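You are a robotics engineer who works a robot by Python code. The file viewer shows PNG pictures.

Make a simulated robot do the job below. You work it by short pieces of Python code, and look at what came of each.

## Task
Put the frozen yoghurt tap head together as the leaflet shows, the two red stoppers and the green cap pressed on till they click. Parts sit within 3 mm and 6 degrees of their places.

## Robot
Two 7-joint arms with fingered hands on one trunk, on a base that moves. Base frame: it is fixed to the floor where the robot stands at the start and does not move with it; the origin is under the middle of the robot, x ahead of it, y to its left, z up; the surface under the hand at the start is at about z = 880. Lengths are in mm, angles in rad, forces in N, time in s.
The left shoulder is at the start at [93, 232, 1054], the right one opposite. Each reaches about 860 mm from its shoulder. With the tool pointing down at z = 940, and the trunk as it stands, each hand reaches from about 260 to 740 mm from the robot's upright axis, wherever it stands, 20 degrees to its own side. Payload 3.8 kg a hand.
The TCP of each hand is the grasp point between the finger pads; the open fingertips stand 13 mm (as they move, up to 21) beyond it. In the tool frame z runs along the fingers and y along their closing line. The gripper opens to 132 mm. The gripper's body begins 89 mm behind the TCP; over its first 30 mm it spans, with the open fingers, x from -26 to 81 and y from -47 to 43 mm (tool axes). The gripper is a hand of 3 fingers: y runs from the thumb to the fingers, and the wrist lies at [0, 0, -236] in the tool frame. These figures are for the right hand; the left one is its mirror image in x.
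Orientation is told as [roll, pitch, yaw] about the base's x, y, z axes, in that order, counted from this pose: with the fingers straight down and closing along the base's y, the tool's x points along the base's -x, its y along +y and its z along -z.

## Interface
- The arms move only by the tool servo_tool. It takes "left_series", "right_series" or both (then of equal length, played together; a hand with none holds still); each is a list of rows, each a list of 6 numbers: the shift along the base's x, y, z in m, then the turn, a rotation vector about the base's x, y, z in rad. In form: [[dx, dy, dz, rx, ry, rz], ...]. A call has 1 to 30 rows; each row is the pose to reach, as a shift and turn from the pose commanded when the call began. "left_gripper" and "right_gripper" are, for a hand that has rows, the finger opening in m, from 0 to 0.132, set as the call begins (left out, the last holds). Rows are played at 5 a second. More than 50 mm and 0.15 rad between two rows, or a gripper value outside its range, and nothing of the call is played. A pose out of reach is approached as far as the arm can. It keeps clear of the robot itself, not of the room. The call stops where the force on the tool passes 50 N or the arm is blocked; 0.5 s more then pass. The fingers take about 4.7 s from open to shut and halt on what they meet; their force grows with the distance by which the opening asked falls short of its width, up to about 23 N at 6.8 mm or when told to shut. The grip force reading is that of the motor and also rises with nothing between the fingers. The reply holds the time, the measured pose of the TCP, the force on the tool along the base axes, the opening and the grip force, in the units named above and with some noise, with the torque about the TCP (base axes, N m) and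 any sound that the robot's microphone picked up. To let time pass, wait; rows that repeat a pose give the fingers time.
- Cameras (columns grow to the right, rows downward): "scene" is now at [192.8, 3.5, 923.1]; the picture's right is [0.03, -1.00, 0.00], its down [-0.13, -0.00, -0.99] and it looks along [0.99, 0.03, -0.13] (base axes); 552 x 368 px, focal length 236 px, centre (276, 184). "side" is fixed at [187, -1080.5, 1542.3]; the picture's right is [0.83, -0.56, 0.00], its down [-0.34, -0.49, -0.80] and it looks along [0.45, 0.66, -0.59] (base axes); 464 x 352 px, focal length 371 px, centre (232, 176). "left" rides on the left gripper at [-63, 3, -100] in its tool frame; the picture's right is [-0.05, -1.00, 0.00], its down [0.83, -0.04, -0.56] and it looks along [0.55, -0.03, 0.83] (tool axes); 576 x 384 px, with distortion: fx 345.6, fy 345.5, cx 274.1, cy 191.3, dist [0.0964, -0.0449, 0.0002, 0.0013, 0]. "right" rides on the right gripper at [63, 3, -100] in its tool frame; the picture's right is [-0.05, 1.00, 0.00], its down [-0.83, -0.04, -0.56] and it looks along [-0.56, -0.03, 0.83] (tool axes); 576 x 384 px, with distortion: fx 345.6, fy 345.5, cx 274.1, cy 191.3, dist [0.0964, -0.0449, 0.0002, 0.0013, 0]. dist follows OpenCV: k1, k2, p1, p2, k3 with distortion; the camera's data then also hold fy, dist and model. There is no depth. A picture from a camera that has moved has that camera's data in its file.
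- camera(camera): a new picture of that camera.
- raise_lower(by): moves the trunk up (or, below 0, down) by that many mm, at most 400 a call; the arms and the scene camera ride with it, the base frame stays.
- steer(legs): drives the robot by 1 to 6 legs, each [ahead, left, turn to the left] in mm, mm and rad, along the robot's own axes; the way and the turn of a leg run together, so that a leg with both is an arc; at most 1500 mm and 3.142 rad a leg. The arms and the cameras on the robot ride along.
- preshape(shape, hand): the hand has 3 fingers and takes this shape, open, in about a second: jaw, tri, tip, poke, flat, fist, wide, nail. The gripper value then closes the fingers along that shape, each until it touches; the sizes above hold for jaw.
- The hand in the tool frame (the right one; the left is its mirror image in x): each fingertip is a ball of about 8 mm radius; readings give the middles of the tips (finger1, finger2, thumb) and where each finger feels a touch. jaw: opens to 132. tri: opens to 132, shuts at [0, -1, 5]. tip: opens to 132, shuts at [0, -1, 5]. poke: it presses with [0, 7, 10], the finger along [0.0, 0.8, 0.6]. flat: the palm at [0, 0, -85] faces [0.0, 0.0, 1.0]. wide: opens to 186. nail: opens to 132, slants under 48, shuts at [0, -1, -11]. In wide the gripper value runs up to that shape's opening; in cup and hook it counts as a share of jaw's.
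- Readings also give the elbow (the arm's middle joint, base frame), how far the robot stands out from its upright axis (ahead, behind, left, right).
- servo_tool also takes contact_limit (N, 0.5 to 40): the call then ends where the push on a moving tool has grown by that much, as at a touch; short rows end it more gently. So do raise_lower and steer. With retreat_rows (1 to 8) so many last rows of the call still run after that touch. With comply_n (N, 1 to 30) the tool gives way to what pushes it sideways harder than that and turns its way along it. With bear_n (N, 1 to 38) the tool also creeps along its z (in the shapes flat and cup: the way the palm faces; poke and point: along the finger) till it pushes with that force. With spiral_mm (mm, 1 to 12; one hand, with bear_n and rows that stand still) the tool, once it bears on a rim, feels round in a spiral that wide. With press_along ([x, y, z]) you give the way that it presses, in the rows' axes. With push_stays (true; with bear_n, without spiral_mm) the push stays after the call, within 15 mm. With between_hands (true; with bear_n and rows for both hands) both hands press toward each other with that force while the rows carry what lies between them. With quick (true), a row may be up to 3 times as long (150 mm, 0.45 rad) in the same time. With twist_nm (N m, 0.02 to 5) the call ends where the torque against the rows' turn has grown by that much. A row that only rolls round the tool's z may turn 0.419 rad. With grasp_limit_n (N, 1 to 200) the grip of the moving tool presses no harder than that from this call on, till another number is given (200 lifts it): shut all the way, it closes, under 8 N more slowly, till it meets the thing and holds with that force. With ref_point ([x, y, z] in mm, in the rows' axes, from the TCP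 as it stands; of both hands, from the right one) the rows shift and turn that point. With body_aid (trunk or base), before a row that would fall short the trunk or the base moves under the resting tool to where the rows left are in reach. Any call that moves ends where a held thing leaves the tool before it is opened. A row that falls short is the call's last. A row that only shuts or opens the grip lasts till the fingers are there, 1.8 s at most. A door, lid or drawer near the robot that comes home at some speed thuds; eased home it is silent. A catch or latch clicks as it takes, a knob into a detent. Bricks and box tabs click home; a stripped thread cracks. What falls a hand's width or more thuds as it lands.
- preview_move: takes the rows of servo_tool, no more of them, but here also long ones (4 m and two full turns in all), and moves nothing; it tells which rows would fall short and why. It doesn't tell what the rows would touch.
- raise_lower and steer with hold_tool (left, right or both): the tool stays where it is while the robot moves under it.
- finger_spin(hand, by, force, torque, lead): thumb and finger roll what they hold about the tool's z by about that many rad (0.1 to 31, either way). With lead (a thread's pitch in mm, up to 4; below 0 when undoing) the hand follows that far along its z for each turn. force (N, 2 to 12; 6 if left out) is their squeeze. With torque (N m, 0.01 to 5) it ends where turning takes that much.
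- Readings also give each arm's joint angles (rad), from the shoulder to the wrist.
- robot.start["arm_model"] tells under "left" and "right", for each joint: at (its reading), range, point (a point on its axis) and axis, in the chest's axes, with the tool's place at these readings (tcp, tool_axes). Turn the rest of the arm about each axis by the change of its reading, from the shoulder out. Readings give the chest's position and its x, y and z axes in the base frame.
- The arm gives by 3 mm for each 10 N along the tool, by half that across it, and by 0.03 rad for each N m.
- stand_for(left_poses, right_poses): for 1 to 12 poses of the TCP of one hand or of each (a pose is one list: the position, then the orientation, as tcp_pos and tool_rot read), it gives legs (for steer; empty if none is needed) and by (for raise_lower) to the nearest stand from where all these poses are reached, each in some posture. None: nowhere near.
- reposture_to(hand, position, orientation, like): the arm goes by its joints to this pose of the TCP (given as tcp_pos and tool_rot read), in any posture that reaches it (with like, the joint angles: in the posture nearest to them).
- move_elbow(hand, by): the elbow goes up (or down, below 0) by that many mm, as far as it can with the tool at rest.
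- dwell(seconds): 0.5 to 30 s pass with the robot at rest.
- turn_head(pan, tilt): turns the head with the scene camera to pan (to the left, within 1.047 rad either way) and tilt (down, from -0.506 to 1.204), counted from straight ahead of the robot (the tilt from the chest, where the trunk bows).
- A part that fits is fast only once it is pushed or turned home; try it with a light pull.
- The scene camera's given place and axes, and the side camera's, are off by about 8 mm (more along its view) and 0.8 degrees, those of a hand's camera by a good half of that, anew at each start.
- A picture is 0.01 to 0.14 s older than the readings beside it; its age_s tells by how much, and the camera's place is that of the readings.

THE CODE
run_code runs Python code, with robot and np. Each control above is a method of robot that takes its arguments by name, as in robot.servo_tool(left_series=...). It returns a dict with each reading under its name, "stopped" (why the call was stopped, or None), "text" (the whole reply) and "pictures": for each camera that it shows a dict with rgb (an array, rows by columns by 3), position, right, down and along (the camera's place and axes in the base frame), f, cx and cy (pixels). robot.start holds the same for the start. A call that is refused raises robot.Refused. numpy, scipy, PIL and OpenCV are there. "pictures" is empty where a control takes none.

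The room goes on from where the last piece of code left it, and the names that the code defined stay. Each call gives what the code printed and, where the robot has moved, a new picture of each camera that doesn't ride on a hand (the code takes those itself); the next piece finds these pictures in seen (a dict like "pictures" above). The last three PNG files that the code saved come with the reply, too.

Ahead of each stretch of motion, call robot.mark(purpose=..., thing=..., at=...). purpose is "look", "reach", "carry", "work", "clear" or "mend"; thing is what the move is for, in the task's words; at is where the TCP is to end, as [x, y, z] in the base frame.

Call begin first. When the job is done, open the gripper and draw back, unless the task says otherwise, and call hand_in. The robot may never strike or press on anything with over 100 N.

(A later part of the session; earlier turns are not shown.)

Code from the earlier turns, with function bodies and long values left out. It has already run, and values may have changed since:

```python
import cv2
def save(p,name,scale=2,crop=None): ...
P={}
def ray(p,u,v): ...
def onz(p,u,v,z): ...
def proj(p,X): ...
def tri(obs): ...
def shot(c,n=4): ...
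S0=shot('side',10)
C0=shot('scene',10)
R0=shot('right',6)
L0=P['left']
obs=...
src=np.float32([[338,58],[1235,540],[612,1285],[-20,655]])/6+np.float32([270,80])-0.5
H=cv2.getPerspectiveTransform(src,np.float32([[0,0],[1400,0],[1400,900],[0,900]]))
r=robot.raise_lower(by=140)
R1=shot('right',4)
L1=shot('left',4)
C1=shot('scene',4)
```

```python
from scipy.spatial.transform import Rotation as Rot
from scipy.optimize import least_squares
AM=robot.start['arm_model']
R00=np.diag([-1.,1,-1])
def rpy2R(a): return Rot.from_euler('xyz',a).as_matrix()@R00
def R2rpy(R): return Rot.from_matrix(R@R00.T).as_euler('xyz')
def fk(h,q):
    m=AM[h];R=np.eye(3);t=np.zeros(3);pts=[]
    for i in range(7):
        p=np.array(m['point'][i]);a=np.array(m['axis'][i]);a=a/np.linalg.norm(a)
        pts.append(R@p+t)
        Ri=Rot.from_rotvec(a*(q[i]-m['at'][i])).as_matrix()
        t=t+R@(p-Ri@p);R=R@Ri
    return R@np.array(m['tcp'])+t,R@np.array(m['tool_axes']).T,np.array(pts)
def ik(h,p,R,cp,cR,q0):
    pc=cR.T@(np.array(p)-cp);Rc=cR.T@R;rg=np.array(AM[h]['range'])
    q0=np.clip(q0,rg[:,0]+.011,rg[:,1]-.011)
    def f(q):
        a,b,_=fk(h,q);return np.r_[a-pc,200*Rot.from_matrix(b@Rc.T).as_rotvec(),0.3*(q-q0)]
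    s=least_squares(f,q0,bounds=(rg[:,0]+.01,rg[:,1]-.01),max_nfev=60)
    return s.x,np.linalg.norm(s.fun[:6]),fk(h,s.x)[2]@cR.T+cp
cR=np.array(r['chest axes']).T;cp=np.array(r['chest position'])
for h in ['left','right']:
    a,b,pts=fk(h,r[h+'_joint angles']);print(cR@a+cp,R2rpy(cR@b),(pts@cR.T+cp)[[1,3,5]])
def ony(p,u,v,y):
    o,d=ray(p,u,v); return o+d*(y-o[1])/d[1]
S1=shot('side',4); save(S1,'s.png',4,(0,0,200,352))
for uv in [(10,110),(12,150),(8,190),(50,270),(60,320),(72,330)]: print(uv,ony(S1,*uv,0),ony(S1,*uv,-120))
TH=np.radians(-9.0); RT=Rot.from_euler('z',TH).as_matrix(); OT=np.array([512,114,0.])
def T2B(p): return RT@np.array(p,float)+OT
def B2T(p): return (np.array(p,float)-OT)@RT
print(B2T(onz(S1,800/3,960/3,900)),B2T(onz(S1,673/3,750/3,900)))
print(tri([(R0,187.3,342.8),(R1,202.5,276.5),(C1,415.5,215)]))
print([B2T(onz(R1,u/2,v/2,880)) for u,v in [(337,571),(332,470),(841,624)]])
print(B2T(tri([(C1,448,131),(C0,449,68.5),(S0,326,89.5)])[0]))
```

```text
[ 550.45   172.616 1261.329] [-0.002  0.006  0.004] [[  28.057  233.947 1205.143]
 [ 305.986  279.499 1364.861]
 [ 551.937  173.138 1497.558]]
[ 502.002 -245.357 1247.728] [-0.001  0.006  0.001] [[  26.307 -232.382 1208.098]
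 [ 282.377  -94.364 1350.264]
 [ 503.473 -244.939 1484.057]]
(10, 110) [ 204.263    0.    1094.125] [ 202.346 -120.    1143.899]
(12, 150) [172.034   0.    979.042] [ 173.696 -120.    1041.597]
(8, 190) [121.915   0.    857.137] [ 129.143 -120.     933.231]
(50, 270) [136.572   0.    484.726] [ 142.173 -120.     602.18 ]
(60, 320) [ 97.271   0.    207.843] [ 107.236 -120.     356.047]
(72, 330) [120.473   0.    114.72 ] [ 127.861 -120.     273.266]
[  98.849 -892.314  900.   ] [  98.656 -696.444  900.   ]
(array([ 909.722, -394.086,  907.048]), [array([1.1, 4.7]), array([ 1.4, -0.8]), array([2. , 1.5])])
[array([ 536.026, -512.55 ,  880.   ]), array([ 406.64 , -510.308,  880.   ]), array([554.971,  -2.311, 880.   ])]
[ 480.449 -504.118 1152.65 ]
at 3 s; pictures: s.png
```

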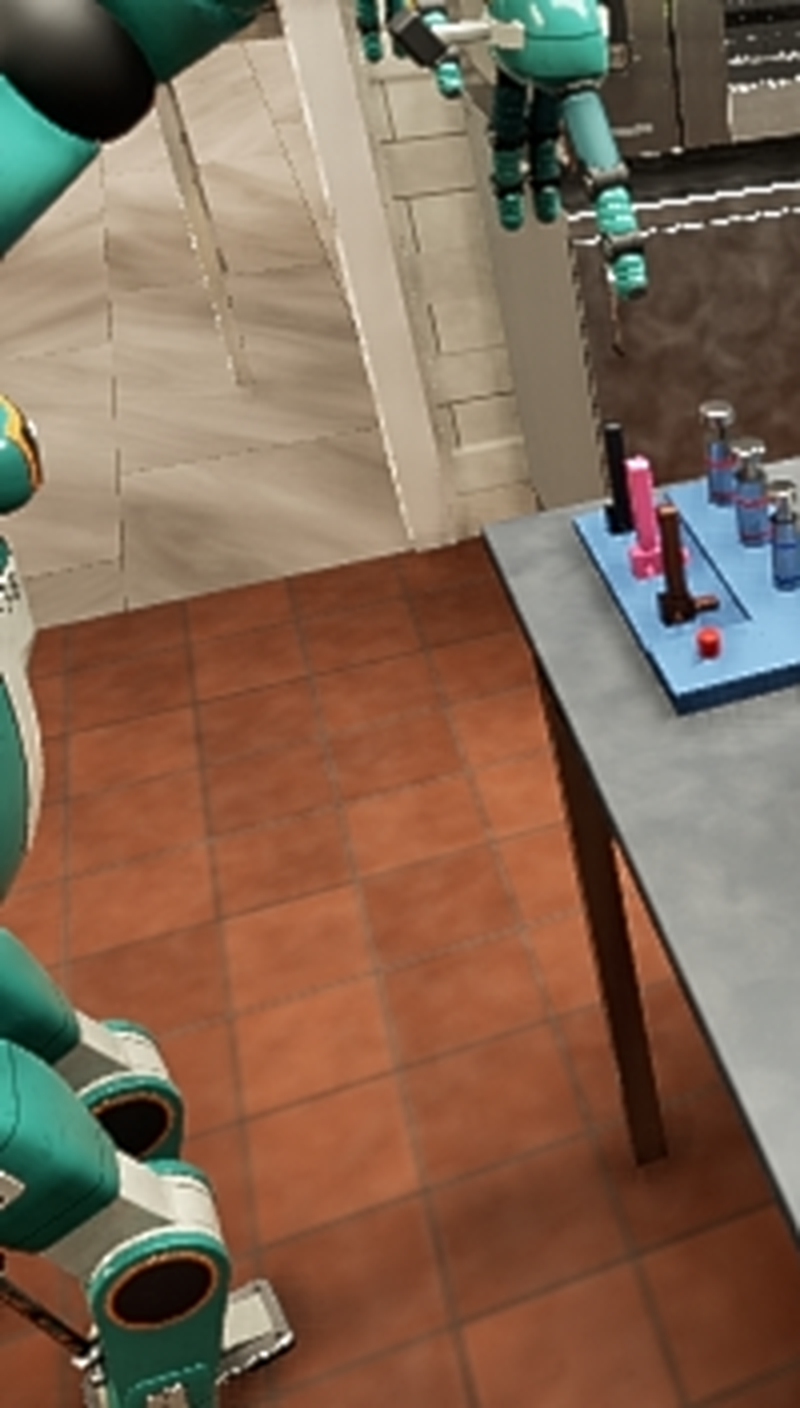

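```python
def Rx(a): return Rot.from_euler('x',a,degrees=True).as_matrix()
def Ry(a): return Rot.from_euler('y',a,degrees=True).as_matrix()
def Rz(a): return Rot.from_euler('z',a,degrees=True).as_matrix()
def test(su,sv,hd,yaw):
    Rb=Rz(hd);c=np.array([su,sv,0])+Rb@np.array([-13.2,-2,1180.4]);CR=Rb@cR
    D=Rz(yaw)@R00
    L=[('stA',[112,-316,920],D),('hole',[265,-510,1030],D),('p',[201,-90,990],D),('pup',[201,-90,1100],D),('pb',[222,-590,1175],D),('pb',[222,-590,1050],D),('brown',[108,-247,990],D),('brownup',[108,-300,1150],D),('lev',[155,-590,1120],D),('lev',[185,-485,1120],D),
       ('cap15',[472,-440,900],Rz(-12)@Ry(-15)@D),('cap25',[472,-440,900],Rz(-12)@Ry(-25)@D),('capset',[187,-430,1031],Rx(-90)@Ry(-20)@D)]
    q=np.array(r['left_joint angles']);q[6]-=np.radians(yaw)
    print('---',su,sv,hd,yaw)
    for n,p,R in L:
        q,e,pts=ik('left',p,R,c,CR,q);print(n,round(e,1),q.round(2),pts[3].round())
    q=np.array(r['right_joint angles'])
    for n,p,R in [('rod',[98,-860,910],Rz(90)@R00),('rod1',[187,-810,1036],Rz(90)@R00),('rod2',[187,-650,1036],Rz(90)@R00)]:
        q,e,pts=ik('right',p,R,c,CR,q);print(n,round(e,1),q.round(2),pts[3].round())
test(-220,-540,0,0);test(-220,-540,0,180);test(-250,-540,0,0)
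```

```text
--- -220 -540 0 0
stA 0.0 [ 1.55  1.35 -1.52  2.31  1.54 -1.28  2.86] [   4.  -51. 1244.]
hole 0.0 [ 1.85  0.67 -1.39  1.45  1.8  -1.54  2.73] [ 120. -248. 1269.]
p 0.0 [ 1.58  1.66 -1.52  1.73  1.81 -1.39  1.94] [ -83.  -10. 1273.]
pup 0.0 [ 1.76  1.67 -1.43  1.63  1.88 -1.67  1.92] [ -86.  -16. 1296.]
pb 0.0 [ 2.19  0.52 -1.4   1.22  2.07 -1.69  2.77] [  91. -326. 1361.]
pb 0.0 [ 2.01  0.51 -1.49  1.43  1.94 -1.47  2.87] [ 115. -311. 1307.]
brown 0.0 [ 1.81  1.64 -1.65  2.31  1.76 -1.32  2.57] [ -74.  -20. 1295.]
brownup 0.0 [ 2.13  1.52 -1.46  2.14  2.14 -1.65  2.65] [ -55.  -52. 1347.]
lev 0.0 [ 2.21  0.6  -1.5   1.61  2.12 -1.47  2.99] [  85. -300. 1371.]
lev 0.0 [ 2.14  0.88 -1.52  1.75  2.08 -1.5   2.84] [  72. -208. 1364.]
cap15 0.0 [ 1.68  0.32 -1.66  0.43  1.86 -1.13  1.79] [ 131. -336. 1174.]
cap25 0.0 [ 1.7   0.55 -1.74  0.92  1.67 -0.86  2.14] [ 131. -268. 1201.]
capset 0.0 [ 0.28  1.02 -0.32  2.11  2.35 -0.53  1.85] [-136.  -35. 1005.]
rod 0.0 [ 2.01 -0.39  2.21  2.31  1.7   1.39 -1.53] [  58. -569. 1204.]
rod1 0.0 [ 2.24 -0.39  2.06  1.99  1.37  1.57 -1.13] [  34. -553. 1267.]
rod2 35.6 [ 2.59 -0.39  2.56  1.78  1.23  1.49 -0.67] [ -23. -528. 1330.]
--- -220 -540 0 180
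stA 0.0 [ 1.55  1.35 -1.52  2.31  1.54 -1.28 -0.28] [   4.  -51. 1244.]
hole 0.0 [ 1.85  0.67 -1.39  1.45  1.8  -1.54 -0.41] [ 120. -248. 1269.]
p 0.0 [ 1.58  1.66 -1.52  1.73  1.81 -1.39 -1.2 ] [ -83.  -10. 1274.]
pup 0.0 [ 1.76  1.67 -1.43  1.63  1.88 -1.67 -1.22] [ -86.  -16. 1296.]
pb 0.0 [ 2.19  0.52 -1.4   1.22  2.07 -1.69 -0.37] [  91. -326. 1361.]
pb 0.0 [ 2.01  0.51 -1.49  1.43  1.93 -1.47 -0.27] [ 115. -311. 1306.]
brown 0.0 [ 1.81  1.64 -1.65  2.31  1.76 -1.32 -0.58] [ -74.  -20. 1295.]
brownup 0.0 [ 2.13  1.52 -1.46  2.14  2.14 -1.65 -0.5 ] [ -55.  -52. 1347.]
lev 0.0 [ 2.21  0.6  -1.5   1.61  2.12 -1.47 -0.15] [  85. -300. 1371.]
lev 0.0 [ 2.14  0.88 -1.52  1.75  2.08 -1.5  -0.3 ] [  72. -208. 1363.]
cap15 0.0 [ 1.68  0.33 -1.66  0.43  1.86 -1.13 -1.35] [ 131. -335. 1174.]
cap25 0.0 [ 1.7   0.55 -1.74  0.92  1.67 -0.86 -1.  ] [ 131. -268. 1201.]
capset 0.0 [ 0.26  0.98 -0.29  2.11  2.28 -0.56 -1.24] [-139.  -40.  996.]
rod 0.0 [ 2.01 -0.39  2.21  2.31  1.7   1.39 -1.53] [  58. -569. 1204.]
rod1 0.0 [ 2.24 -0.39  2.06  1.99  1.37  1.57 -1.13] [  34. -553. 1267.]
rod2 35.6 [ 2.59 -0.39  2.56  1.78  1.23  1.49 -0.67] [ -23. -528. 1330.]
--- -250 -540 0 0
stA 0.0 [ 1.56  1.31 -1.51  2.2   1.57 -1.28  2.78] [ -15.  -59. 1241.]
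hole 0.0 [ 1.85  0.61 -1.4   1.29  1.79 -1.55  2.63] [  94. -265. 1265.]
p 0.0 [ 1.57  1.57 -1.5   1.6   1.81 -1.41  1.91] [ -87.  -19. 1267.]
pup 0.0 [ 1.75  1.58 -1.42  1.5   1.86 -1.68  1.88] [ -88.  -27. 1294.]
pb 0.0 [ 2.17  0.46 -1.4   1.06  2.03 -1.73  2.67] [  65. -343. 1351.]
pb 0.0 [ 1.99  0.47 -1.48  1.28  1.92 -1.5   2.77] [  88. -323. 1296.]
brown 0.0 [ 1.78  1.57 -1.62  2.2   1.77 -1.33  2.52] [ -85.  -28. 1291.]
brownup 0.0 [ 2.09  1.46 -1.46  2.03  2.1  -1.66  2.6 ] [ -67.  -61. 1345.]
lev 0.0 [ 2.17  0.58 -1.49  1.5   2.08 -1.51  2.91] [  62. -306. 1359.]
lev 0.0 [ 2.11  0.84 -1.51  1.63  2.05 -1.54  2.77] [  51. -218. 1353.]
cap15 16.8 [ 1.64  0.22 -1.51  0.19  1.75 -1.11  1.66] [  96. -366. 1159.]
cap25 7.2 [ 1.63  0.15 -1.54  0.04  1.81 -1.03  1.57] [  89. -387. 1149.]
capset 0.0 [ 0.36  0.97 -0.34  2.01  2.32 -0.58  1.87] [-143.  -46.  999.]
rod 0.0 [ 1.97 -0.39  2.15  2.2   1.69  1.42 -1.44] [  30. -573. 1195.]
rod1 0.0 [ 2.15 -0.37  1.98  1.87  1.41  1.62 -1.07] [  18. -564. 1252.]
rod2 21.5 [ 2.56 -0.39  2.56  1.69  1.22  1.45 -0.6 ] [ -48. -529. 1325.]
at 3 s; pictures: none, as the robot has not moved
```

```python
r1=r
robot.mark(purpose="reach",thing="red stopper",at=[573,-215,915])
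r=robot.steer(legs=[[233,-369,-0.154]]); print(r['text'])
r=robot.turn_head(pan=0.3,tilt=0.3); print(r['head pan, tilt'],r['robot x, y, heading'],B2T(list(r['robot x, y, heading'][:2])+[0]))
R2=shot('right',6); L2=shot('left',6); C2=shot('scene',6)
print({k:v for k,v in C2.items() if k!='rgb'})
save(R2['rgb'][::-1,::-1],'r.png',2.5);save(L2,'l.png');save(C2,'c.png',2.5)
```

```text
time: 6.2
left_tcp_pos: [769.7, -302.3, 1266.2]
left_tool_rot: [0.001, -0.002, -0.154]
left_contact_force: [-0.4, -0.1, 0.2]
left_moment: [0.0, 0.03, -0.05]
left_grip_width: 132.1
left_grip_force: 0.0
left_shape: jaw
left_fingertips: [[-12.3, 73.9, 5.0], [11.2, 73.9, 6.0], [0.0, -74.8, 4.1]]
left_joint angles: [2.159, 0.712, -1.367, 0.702, 1.866, -2.007, 2.094]
left_elbow: [543.1, -154.4, 1366.2]
right_tcp_pos: [657.4, -707.4, 1250.6]
right_tool_rot: [0.0, -0.001, -0.155]
right_contact_force: [0.3, -0.7, -0.7]
right_moment: [0.05, 0.04, -0.01]
right_grip_width: 131.6
right_grip_force: 0.1
right_shape: jaw
right_fingertips: [[13.1, 74.0, 4.5], [-11.3, 74.6, 5.1], [-0.4, -75.2, 4.2]]
right_joint angles: [2.325, -0.038, 1.784, 1.161, 1.264, 2.011, 0.862]
right_elbow: [464.6, -522.8, 1352.5]
trunk travel left (down, up): [-479.0, 3.0]
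robot x, y, heading: [200.5, -386.0, -0.154]
stands out: [635.0, 280.0, 344.0, 333.0]
chest position: [187.0, -383.7, 1180.7]
chest axes: [[0.9787, -0.1532, -0.1366], [0.1548, 0.9879, 0.0013], [0.1348, -0.0224, 0.9906]]
head pan, tilt: [0.035, 0.134]
[0.3, 0.302] [200.4, -385.6, -0.154] [-229.609 -542.194    0.   ]
{'position': array([ 410.8, -387. , 1081.8]), 'right': array([ 0.144, -0.99 ,  0.   ]), 'down': array([-0.294, -0.043, -0.955]), 'along': array([ 0.945,  0.137, -0.297]), 'f': 235.7, 'cx': 276.0, 'cy': 184.0, 'age_s': 0.098}
at 7 s; pictures: scene, side, r.png, l.png, c.png
```

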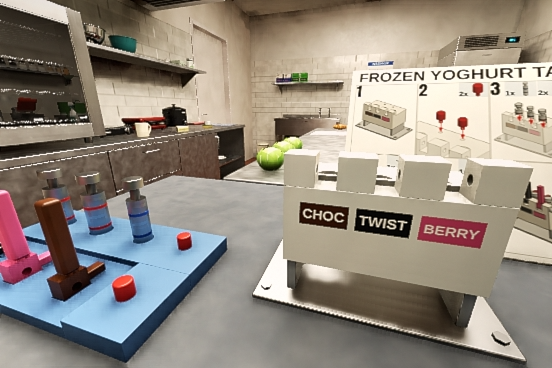

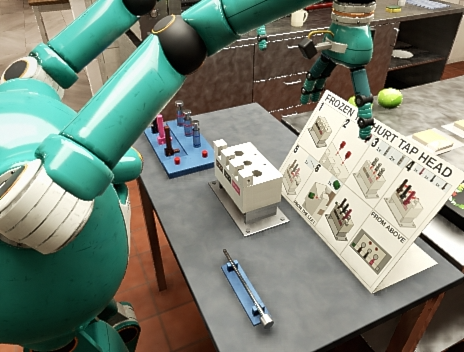

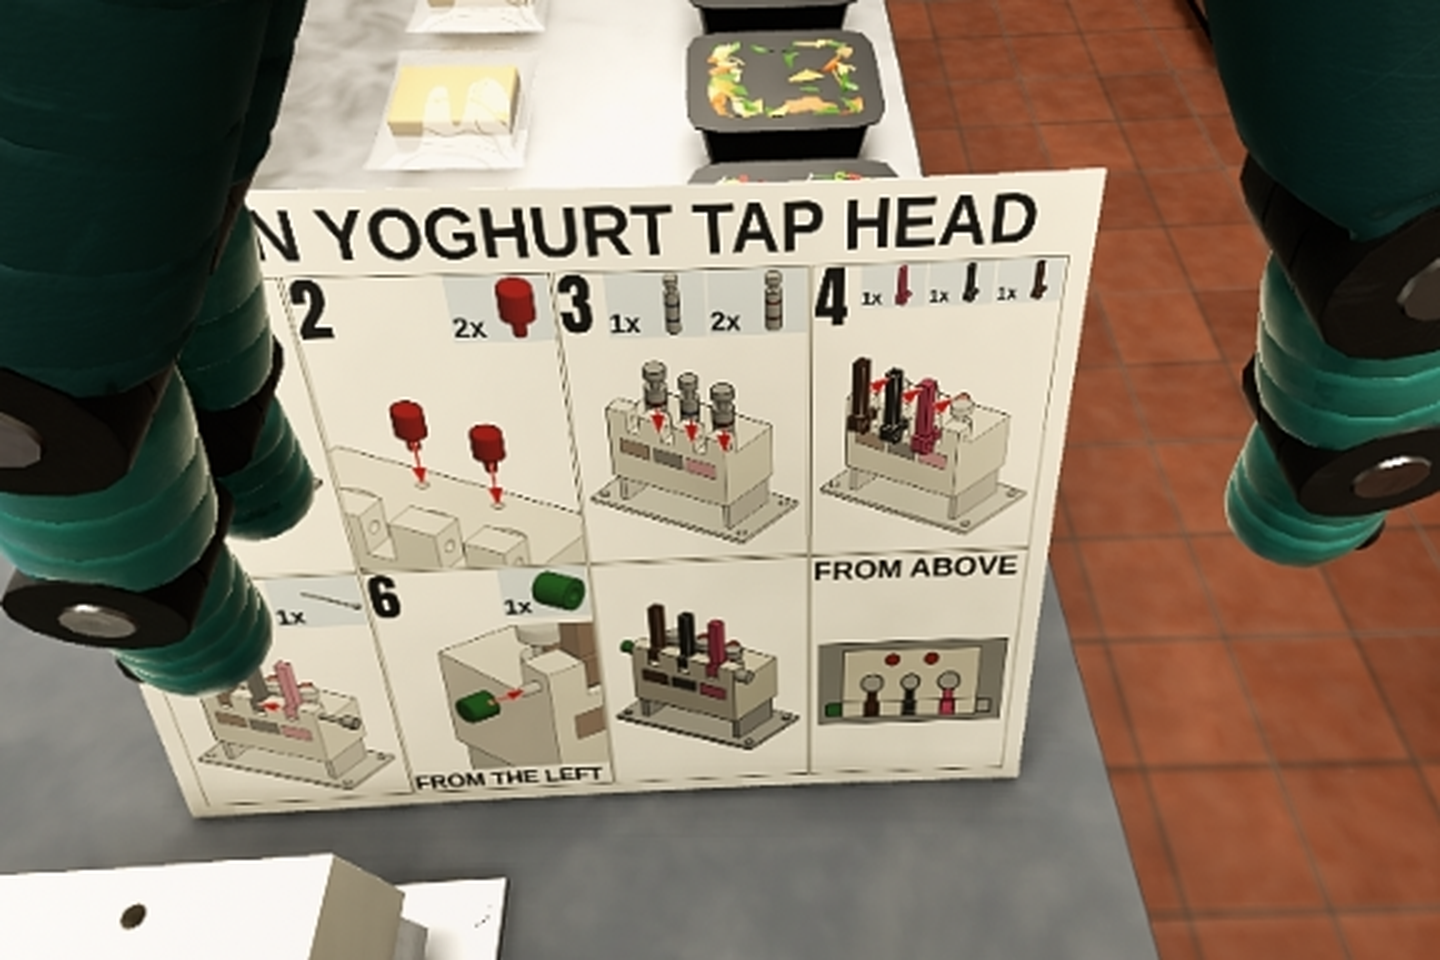

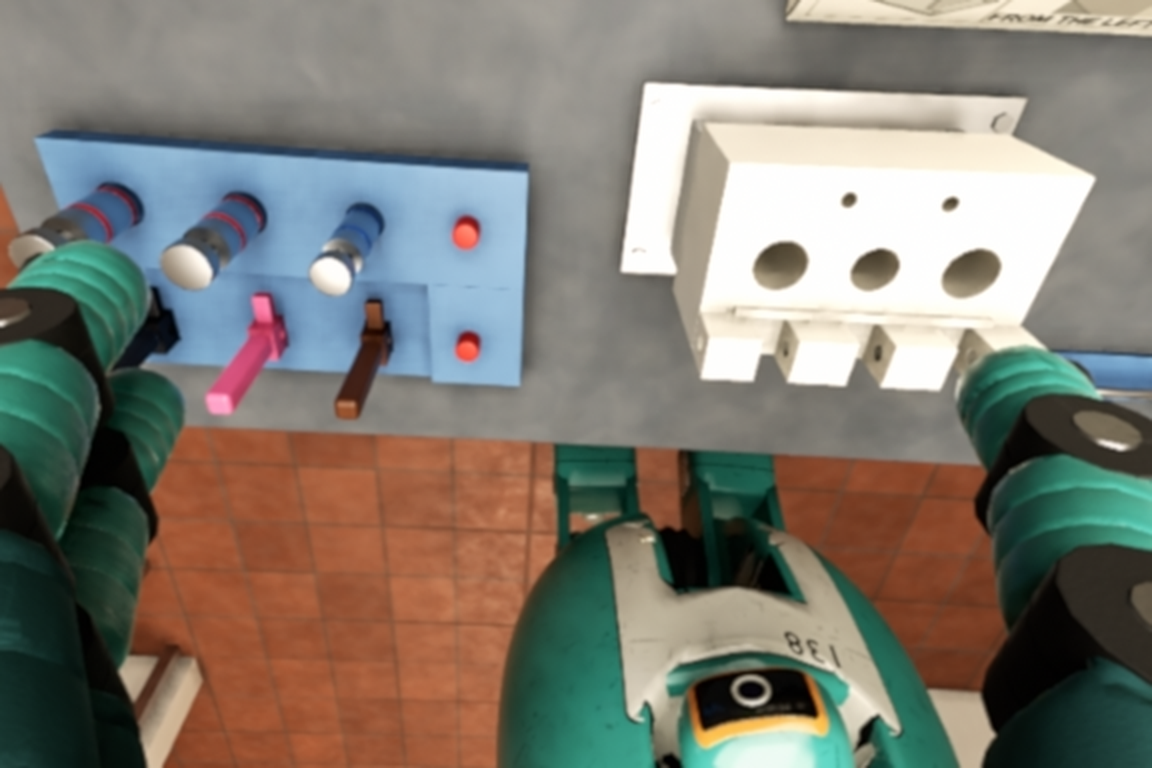

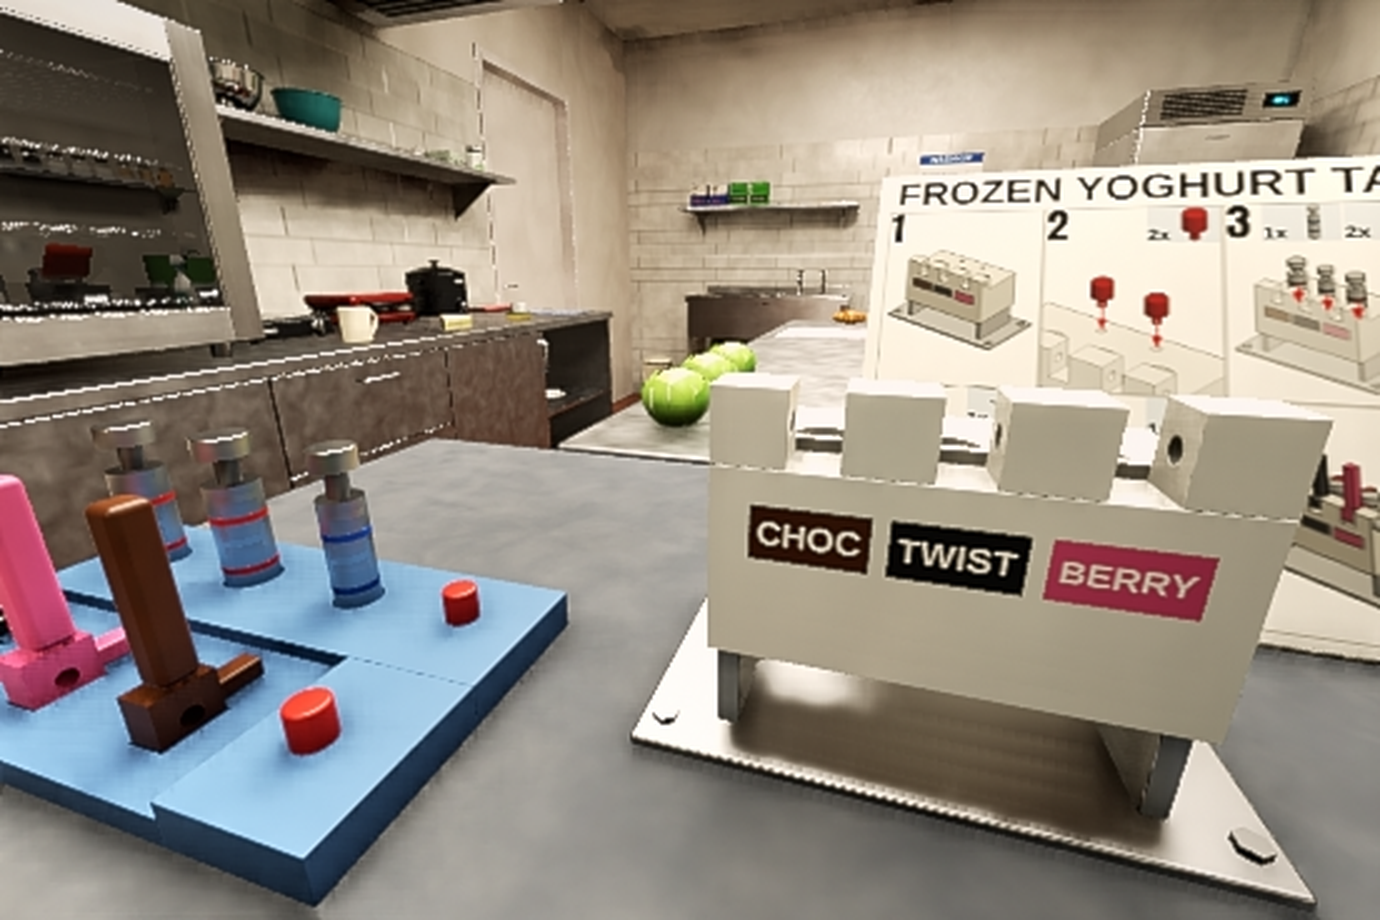

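```python
r2=r
save(L2,'a.png',5,(300,30,560,210)); save(C2,'b.png',4.5,(245,135,552,368)); save(C2,'c.png',5.5,(0,160,240,368))
```

```text
at 7 s; pictures: a.png, b.png, c.png
```

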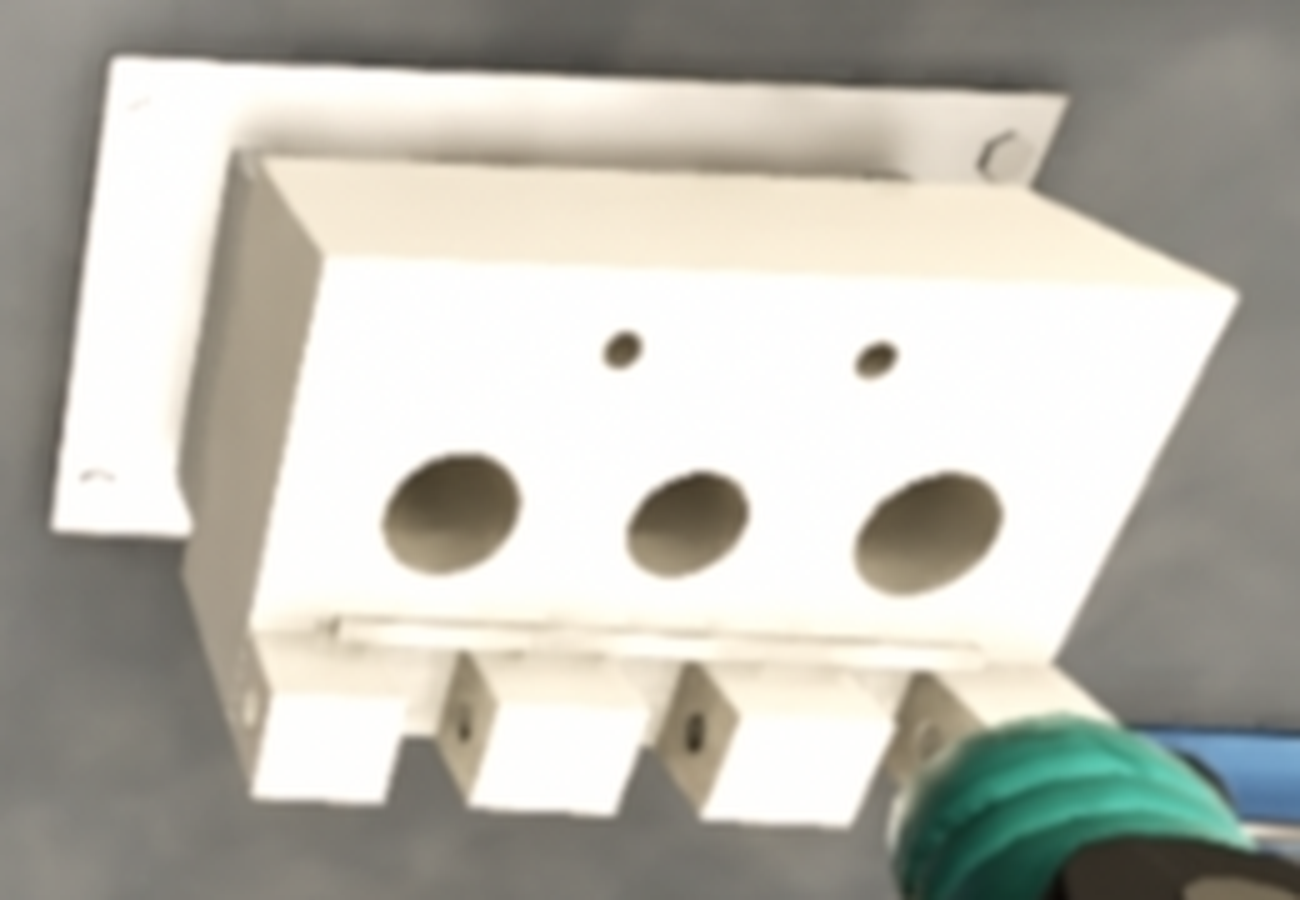

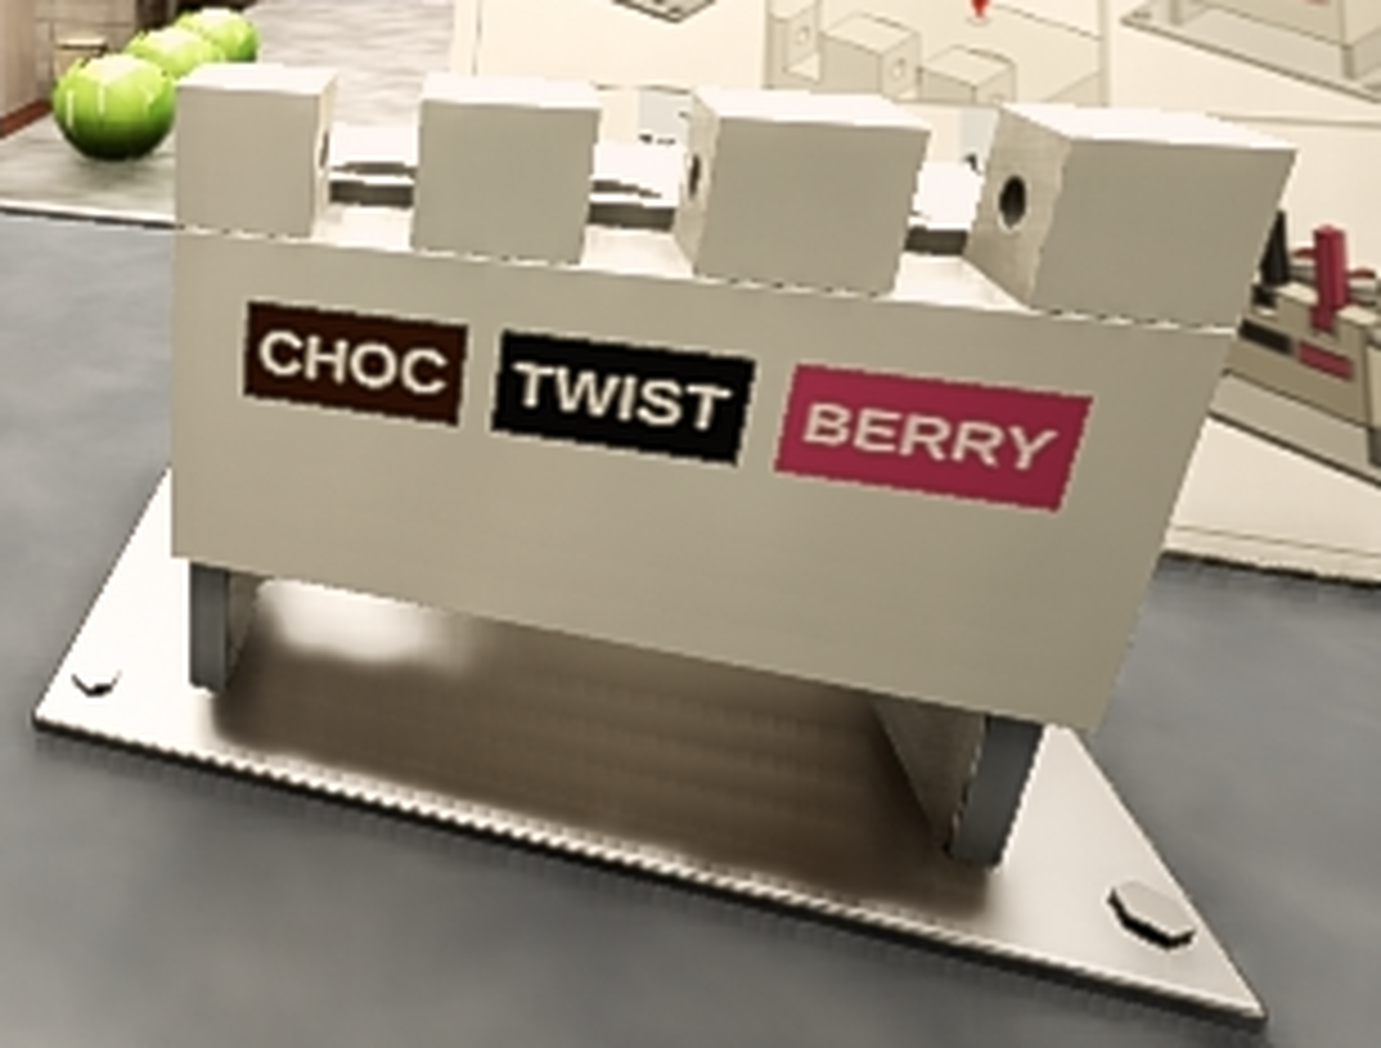

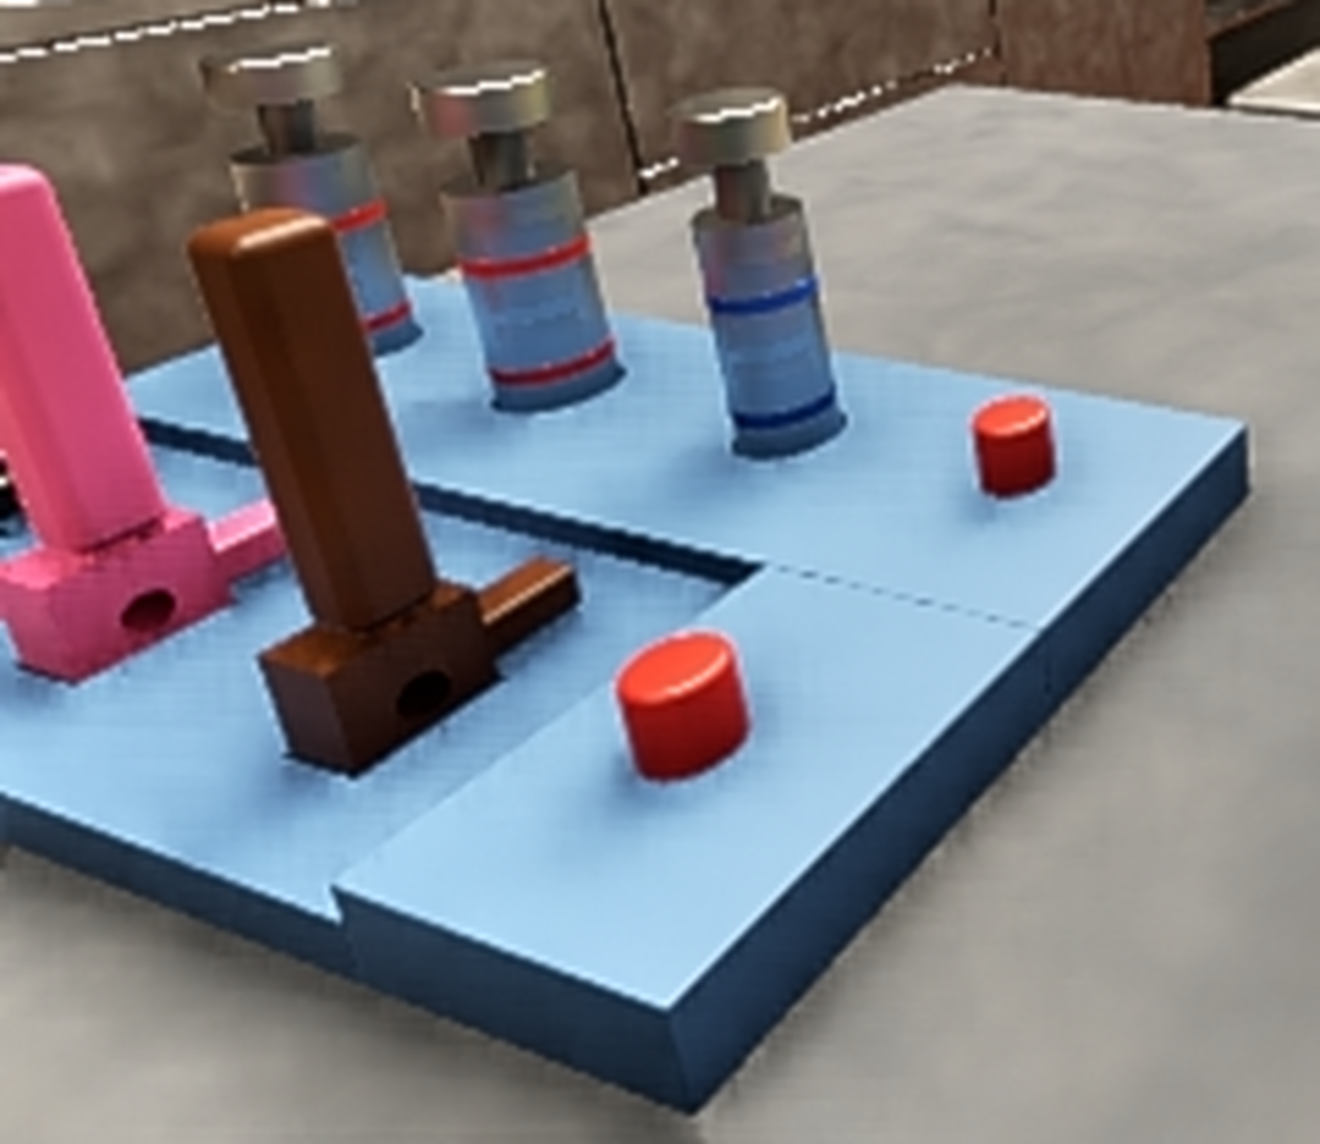

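```python
save(R2['rgb'][::-1,::-1],'a.png',6,(215,95,440,310)); save(R1,'b.png',6,(0,80,230,250)); save(R1,'c.png',5,(250,35,530,215))
```

```text
at 7 s; pictures: a.png, b.png, c.png
```

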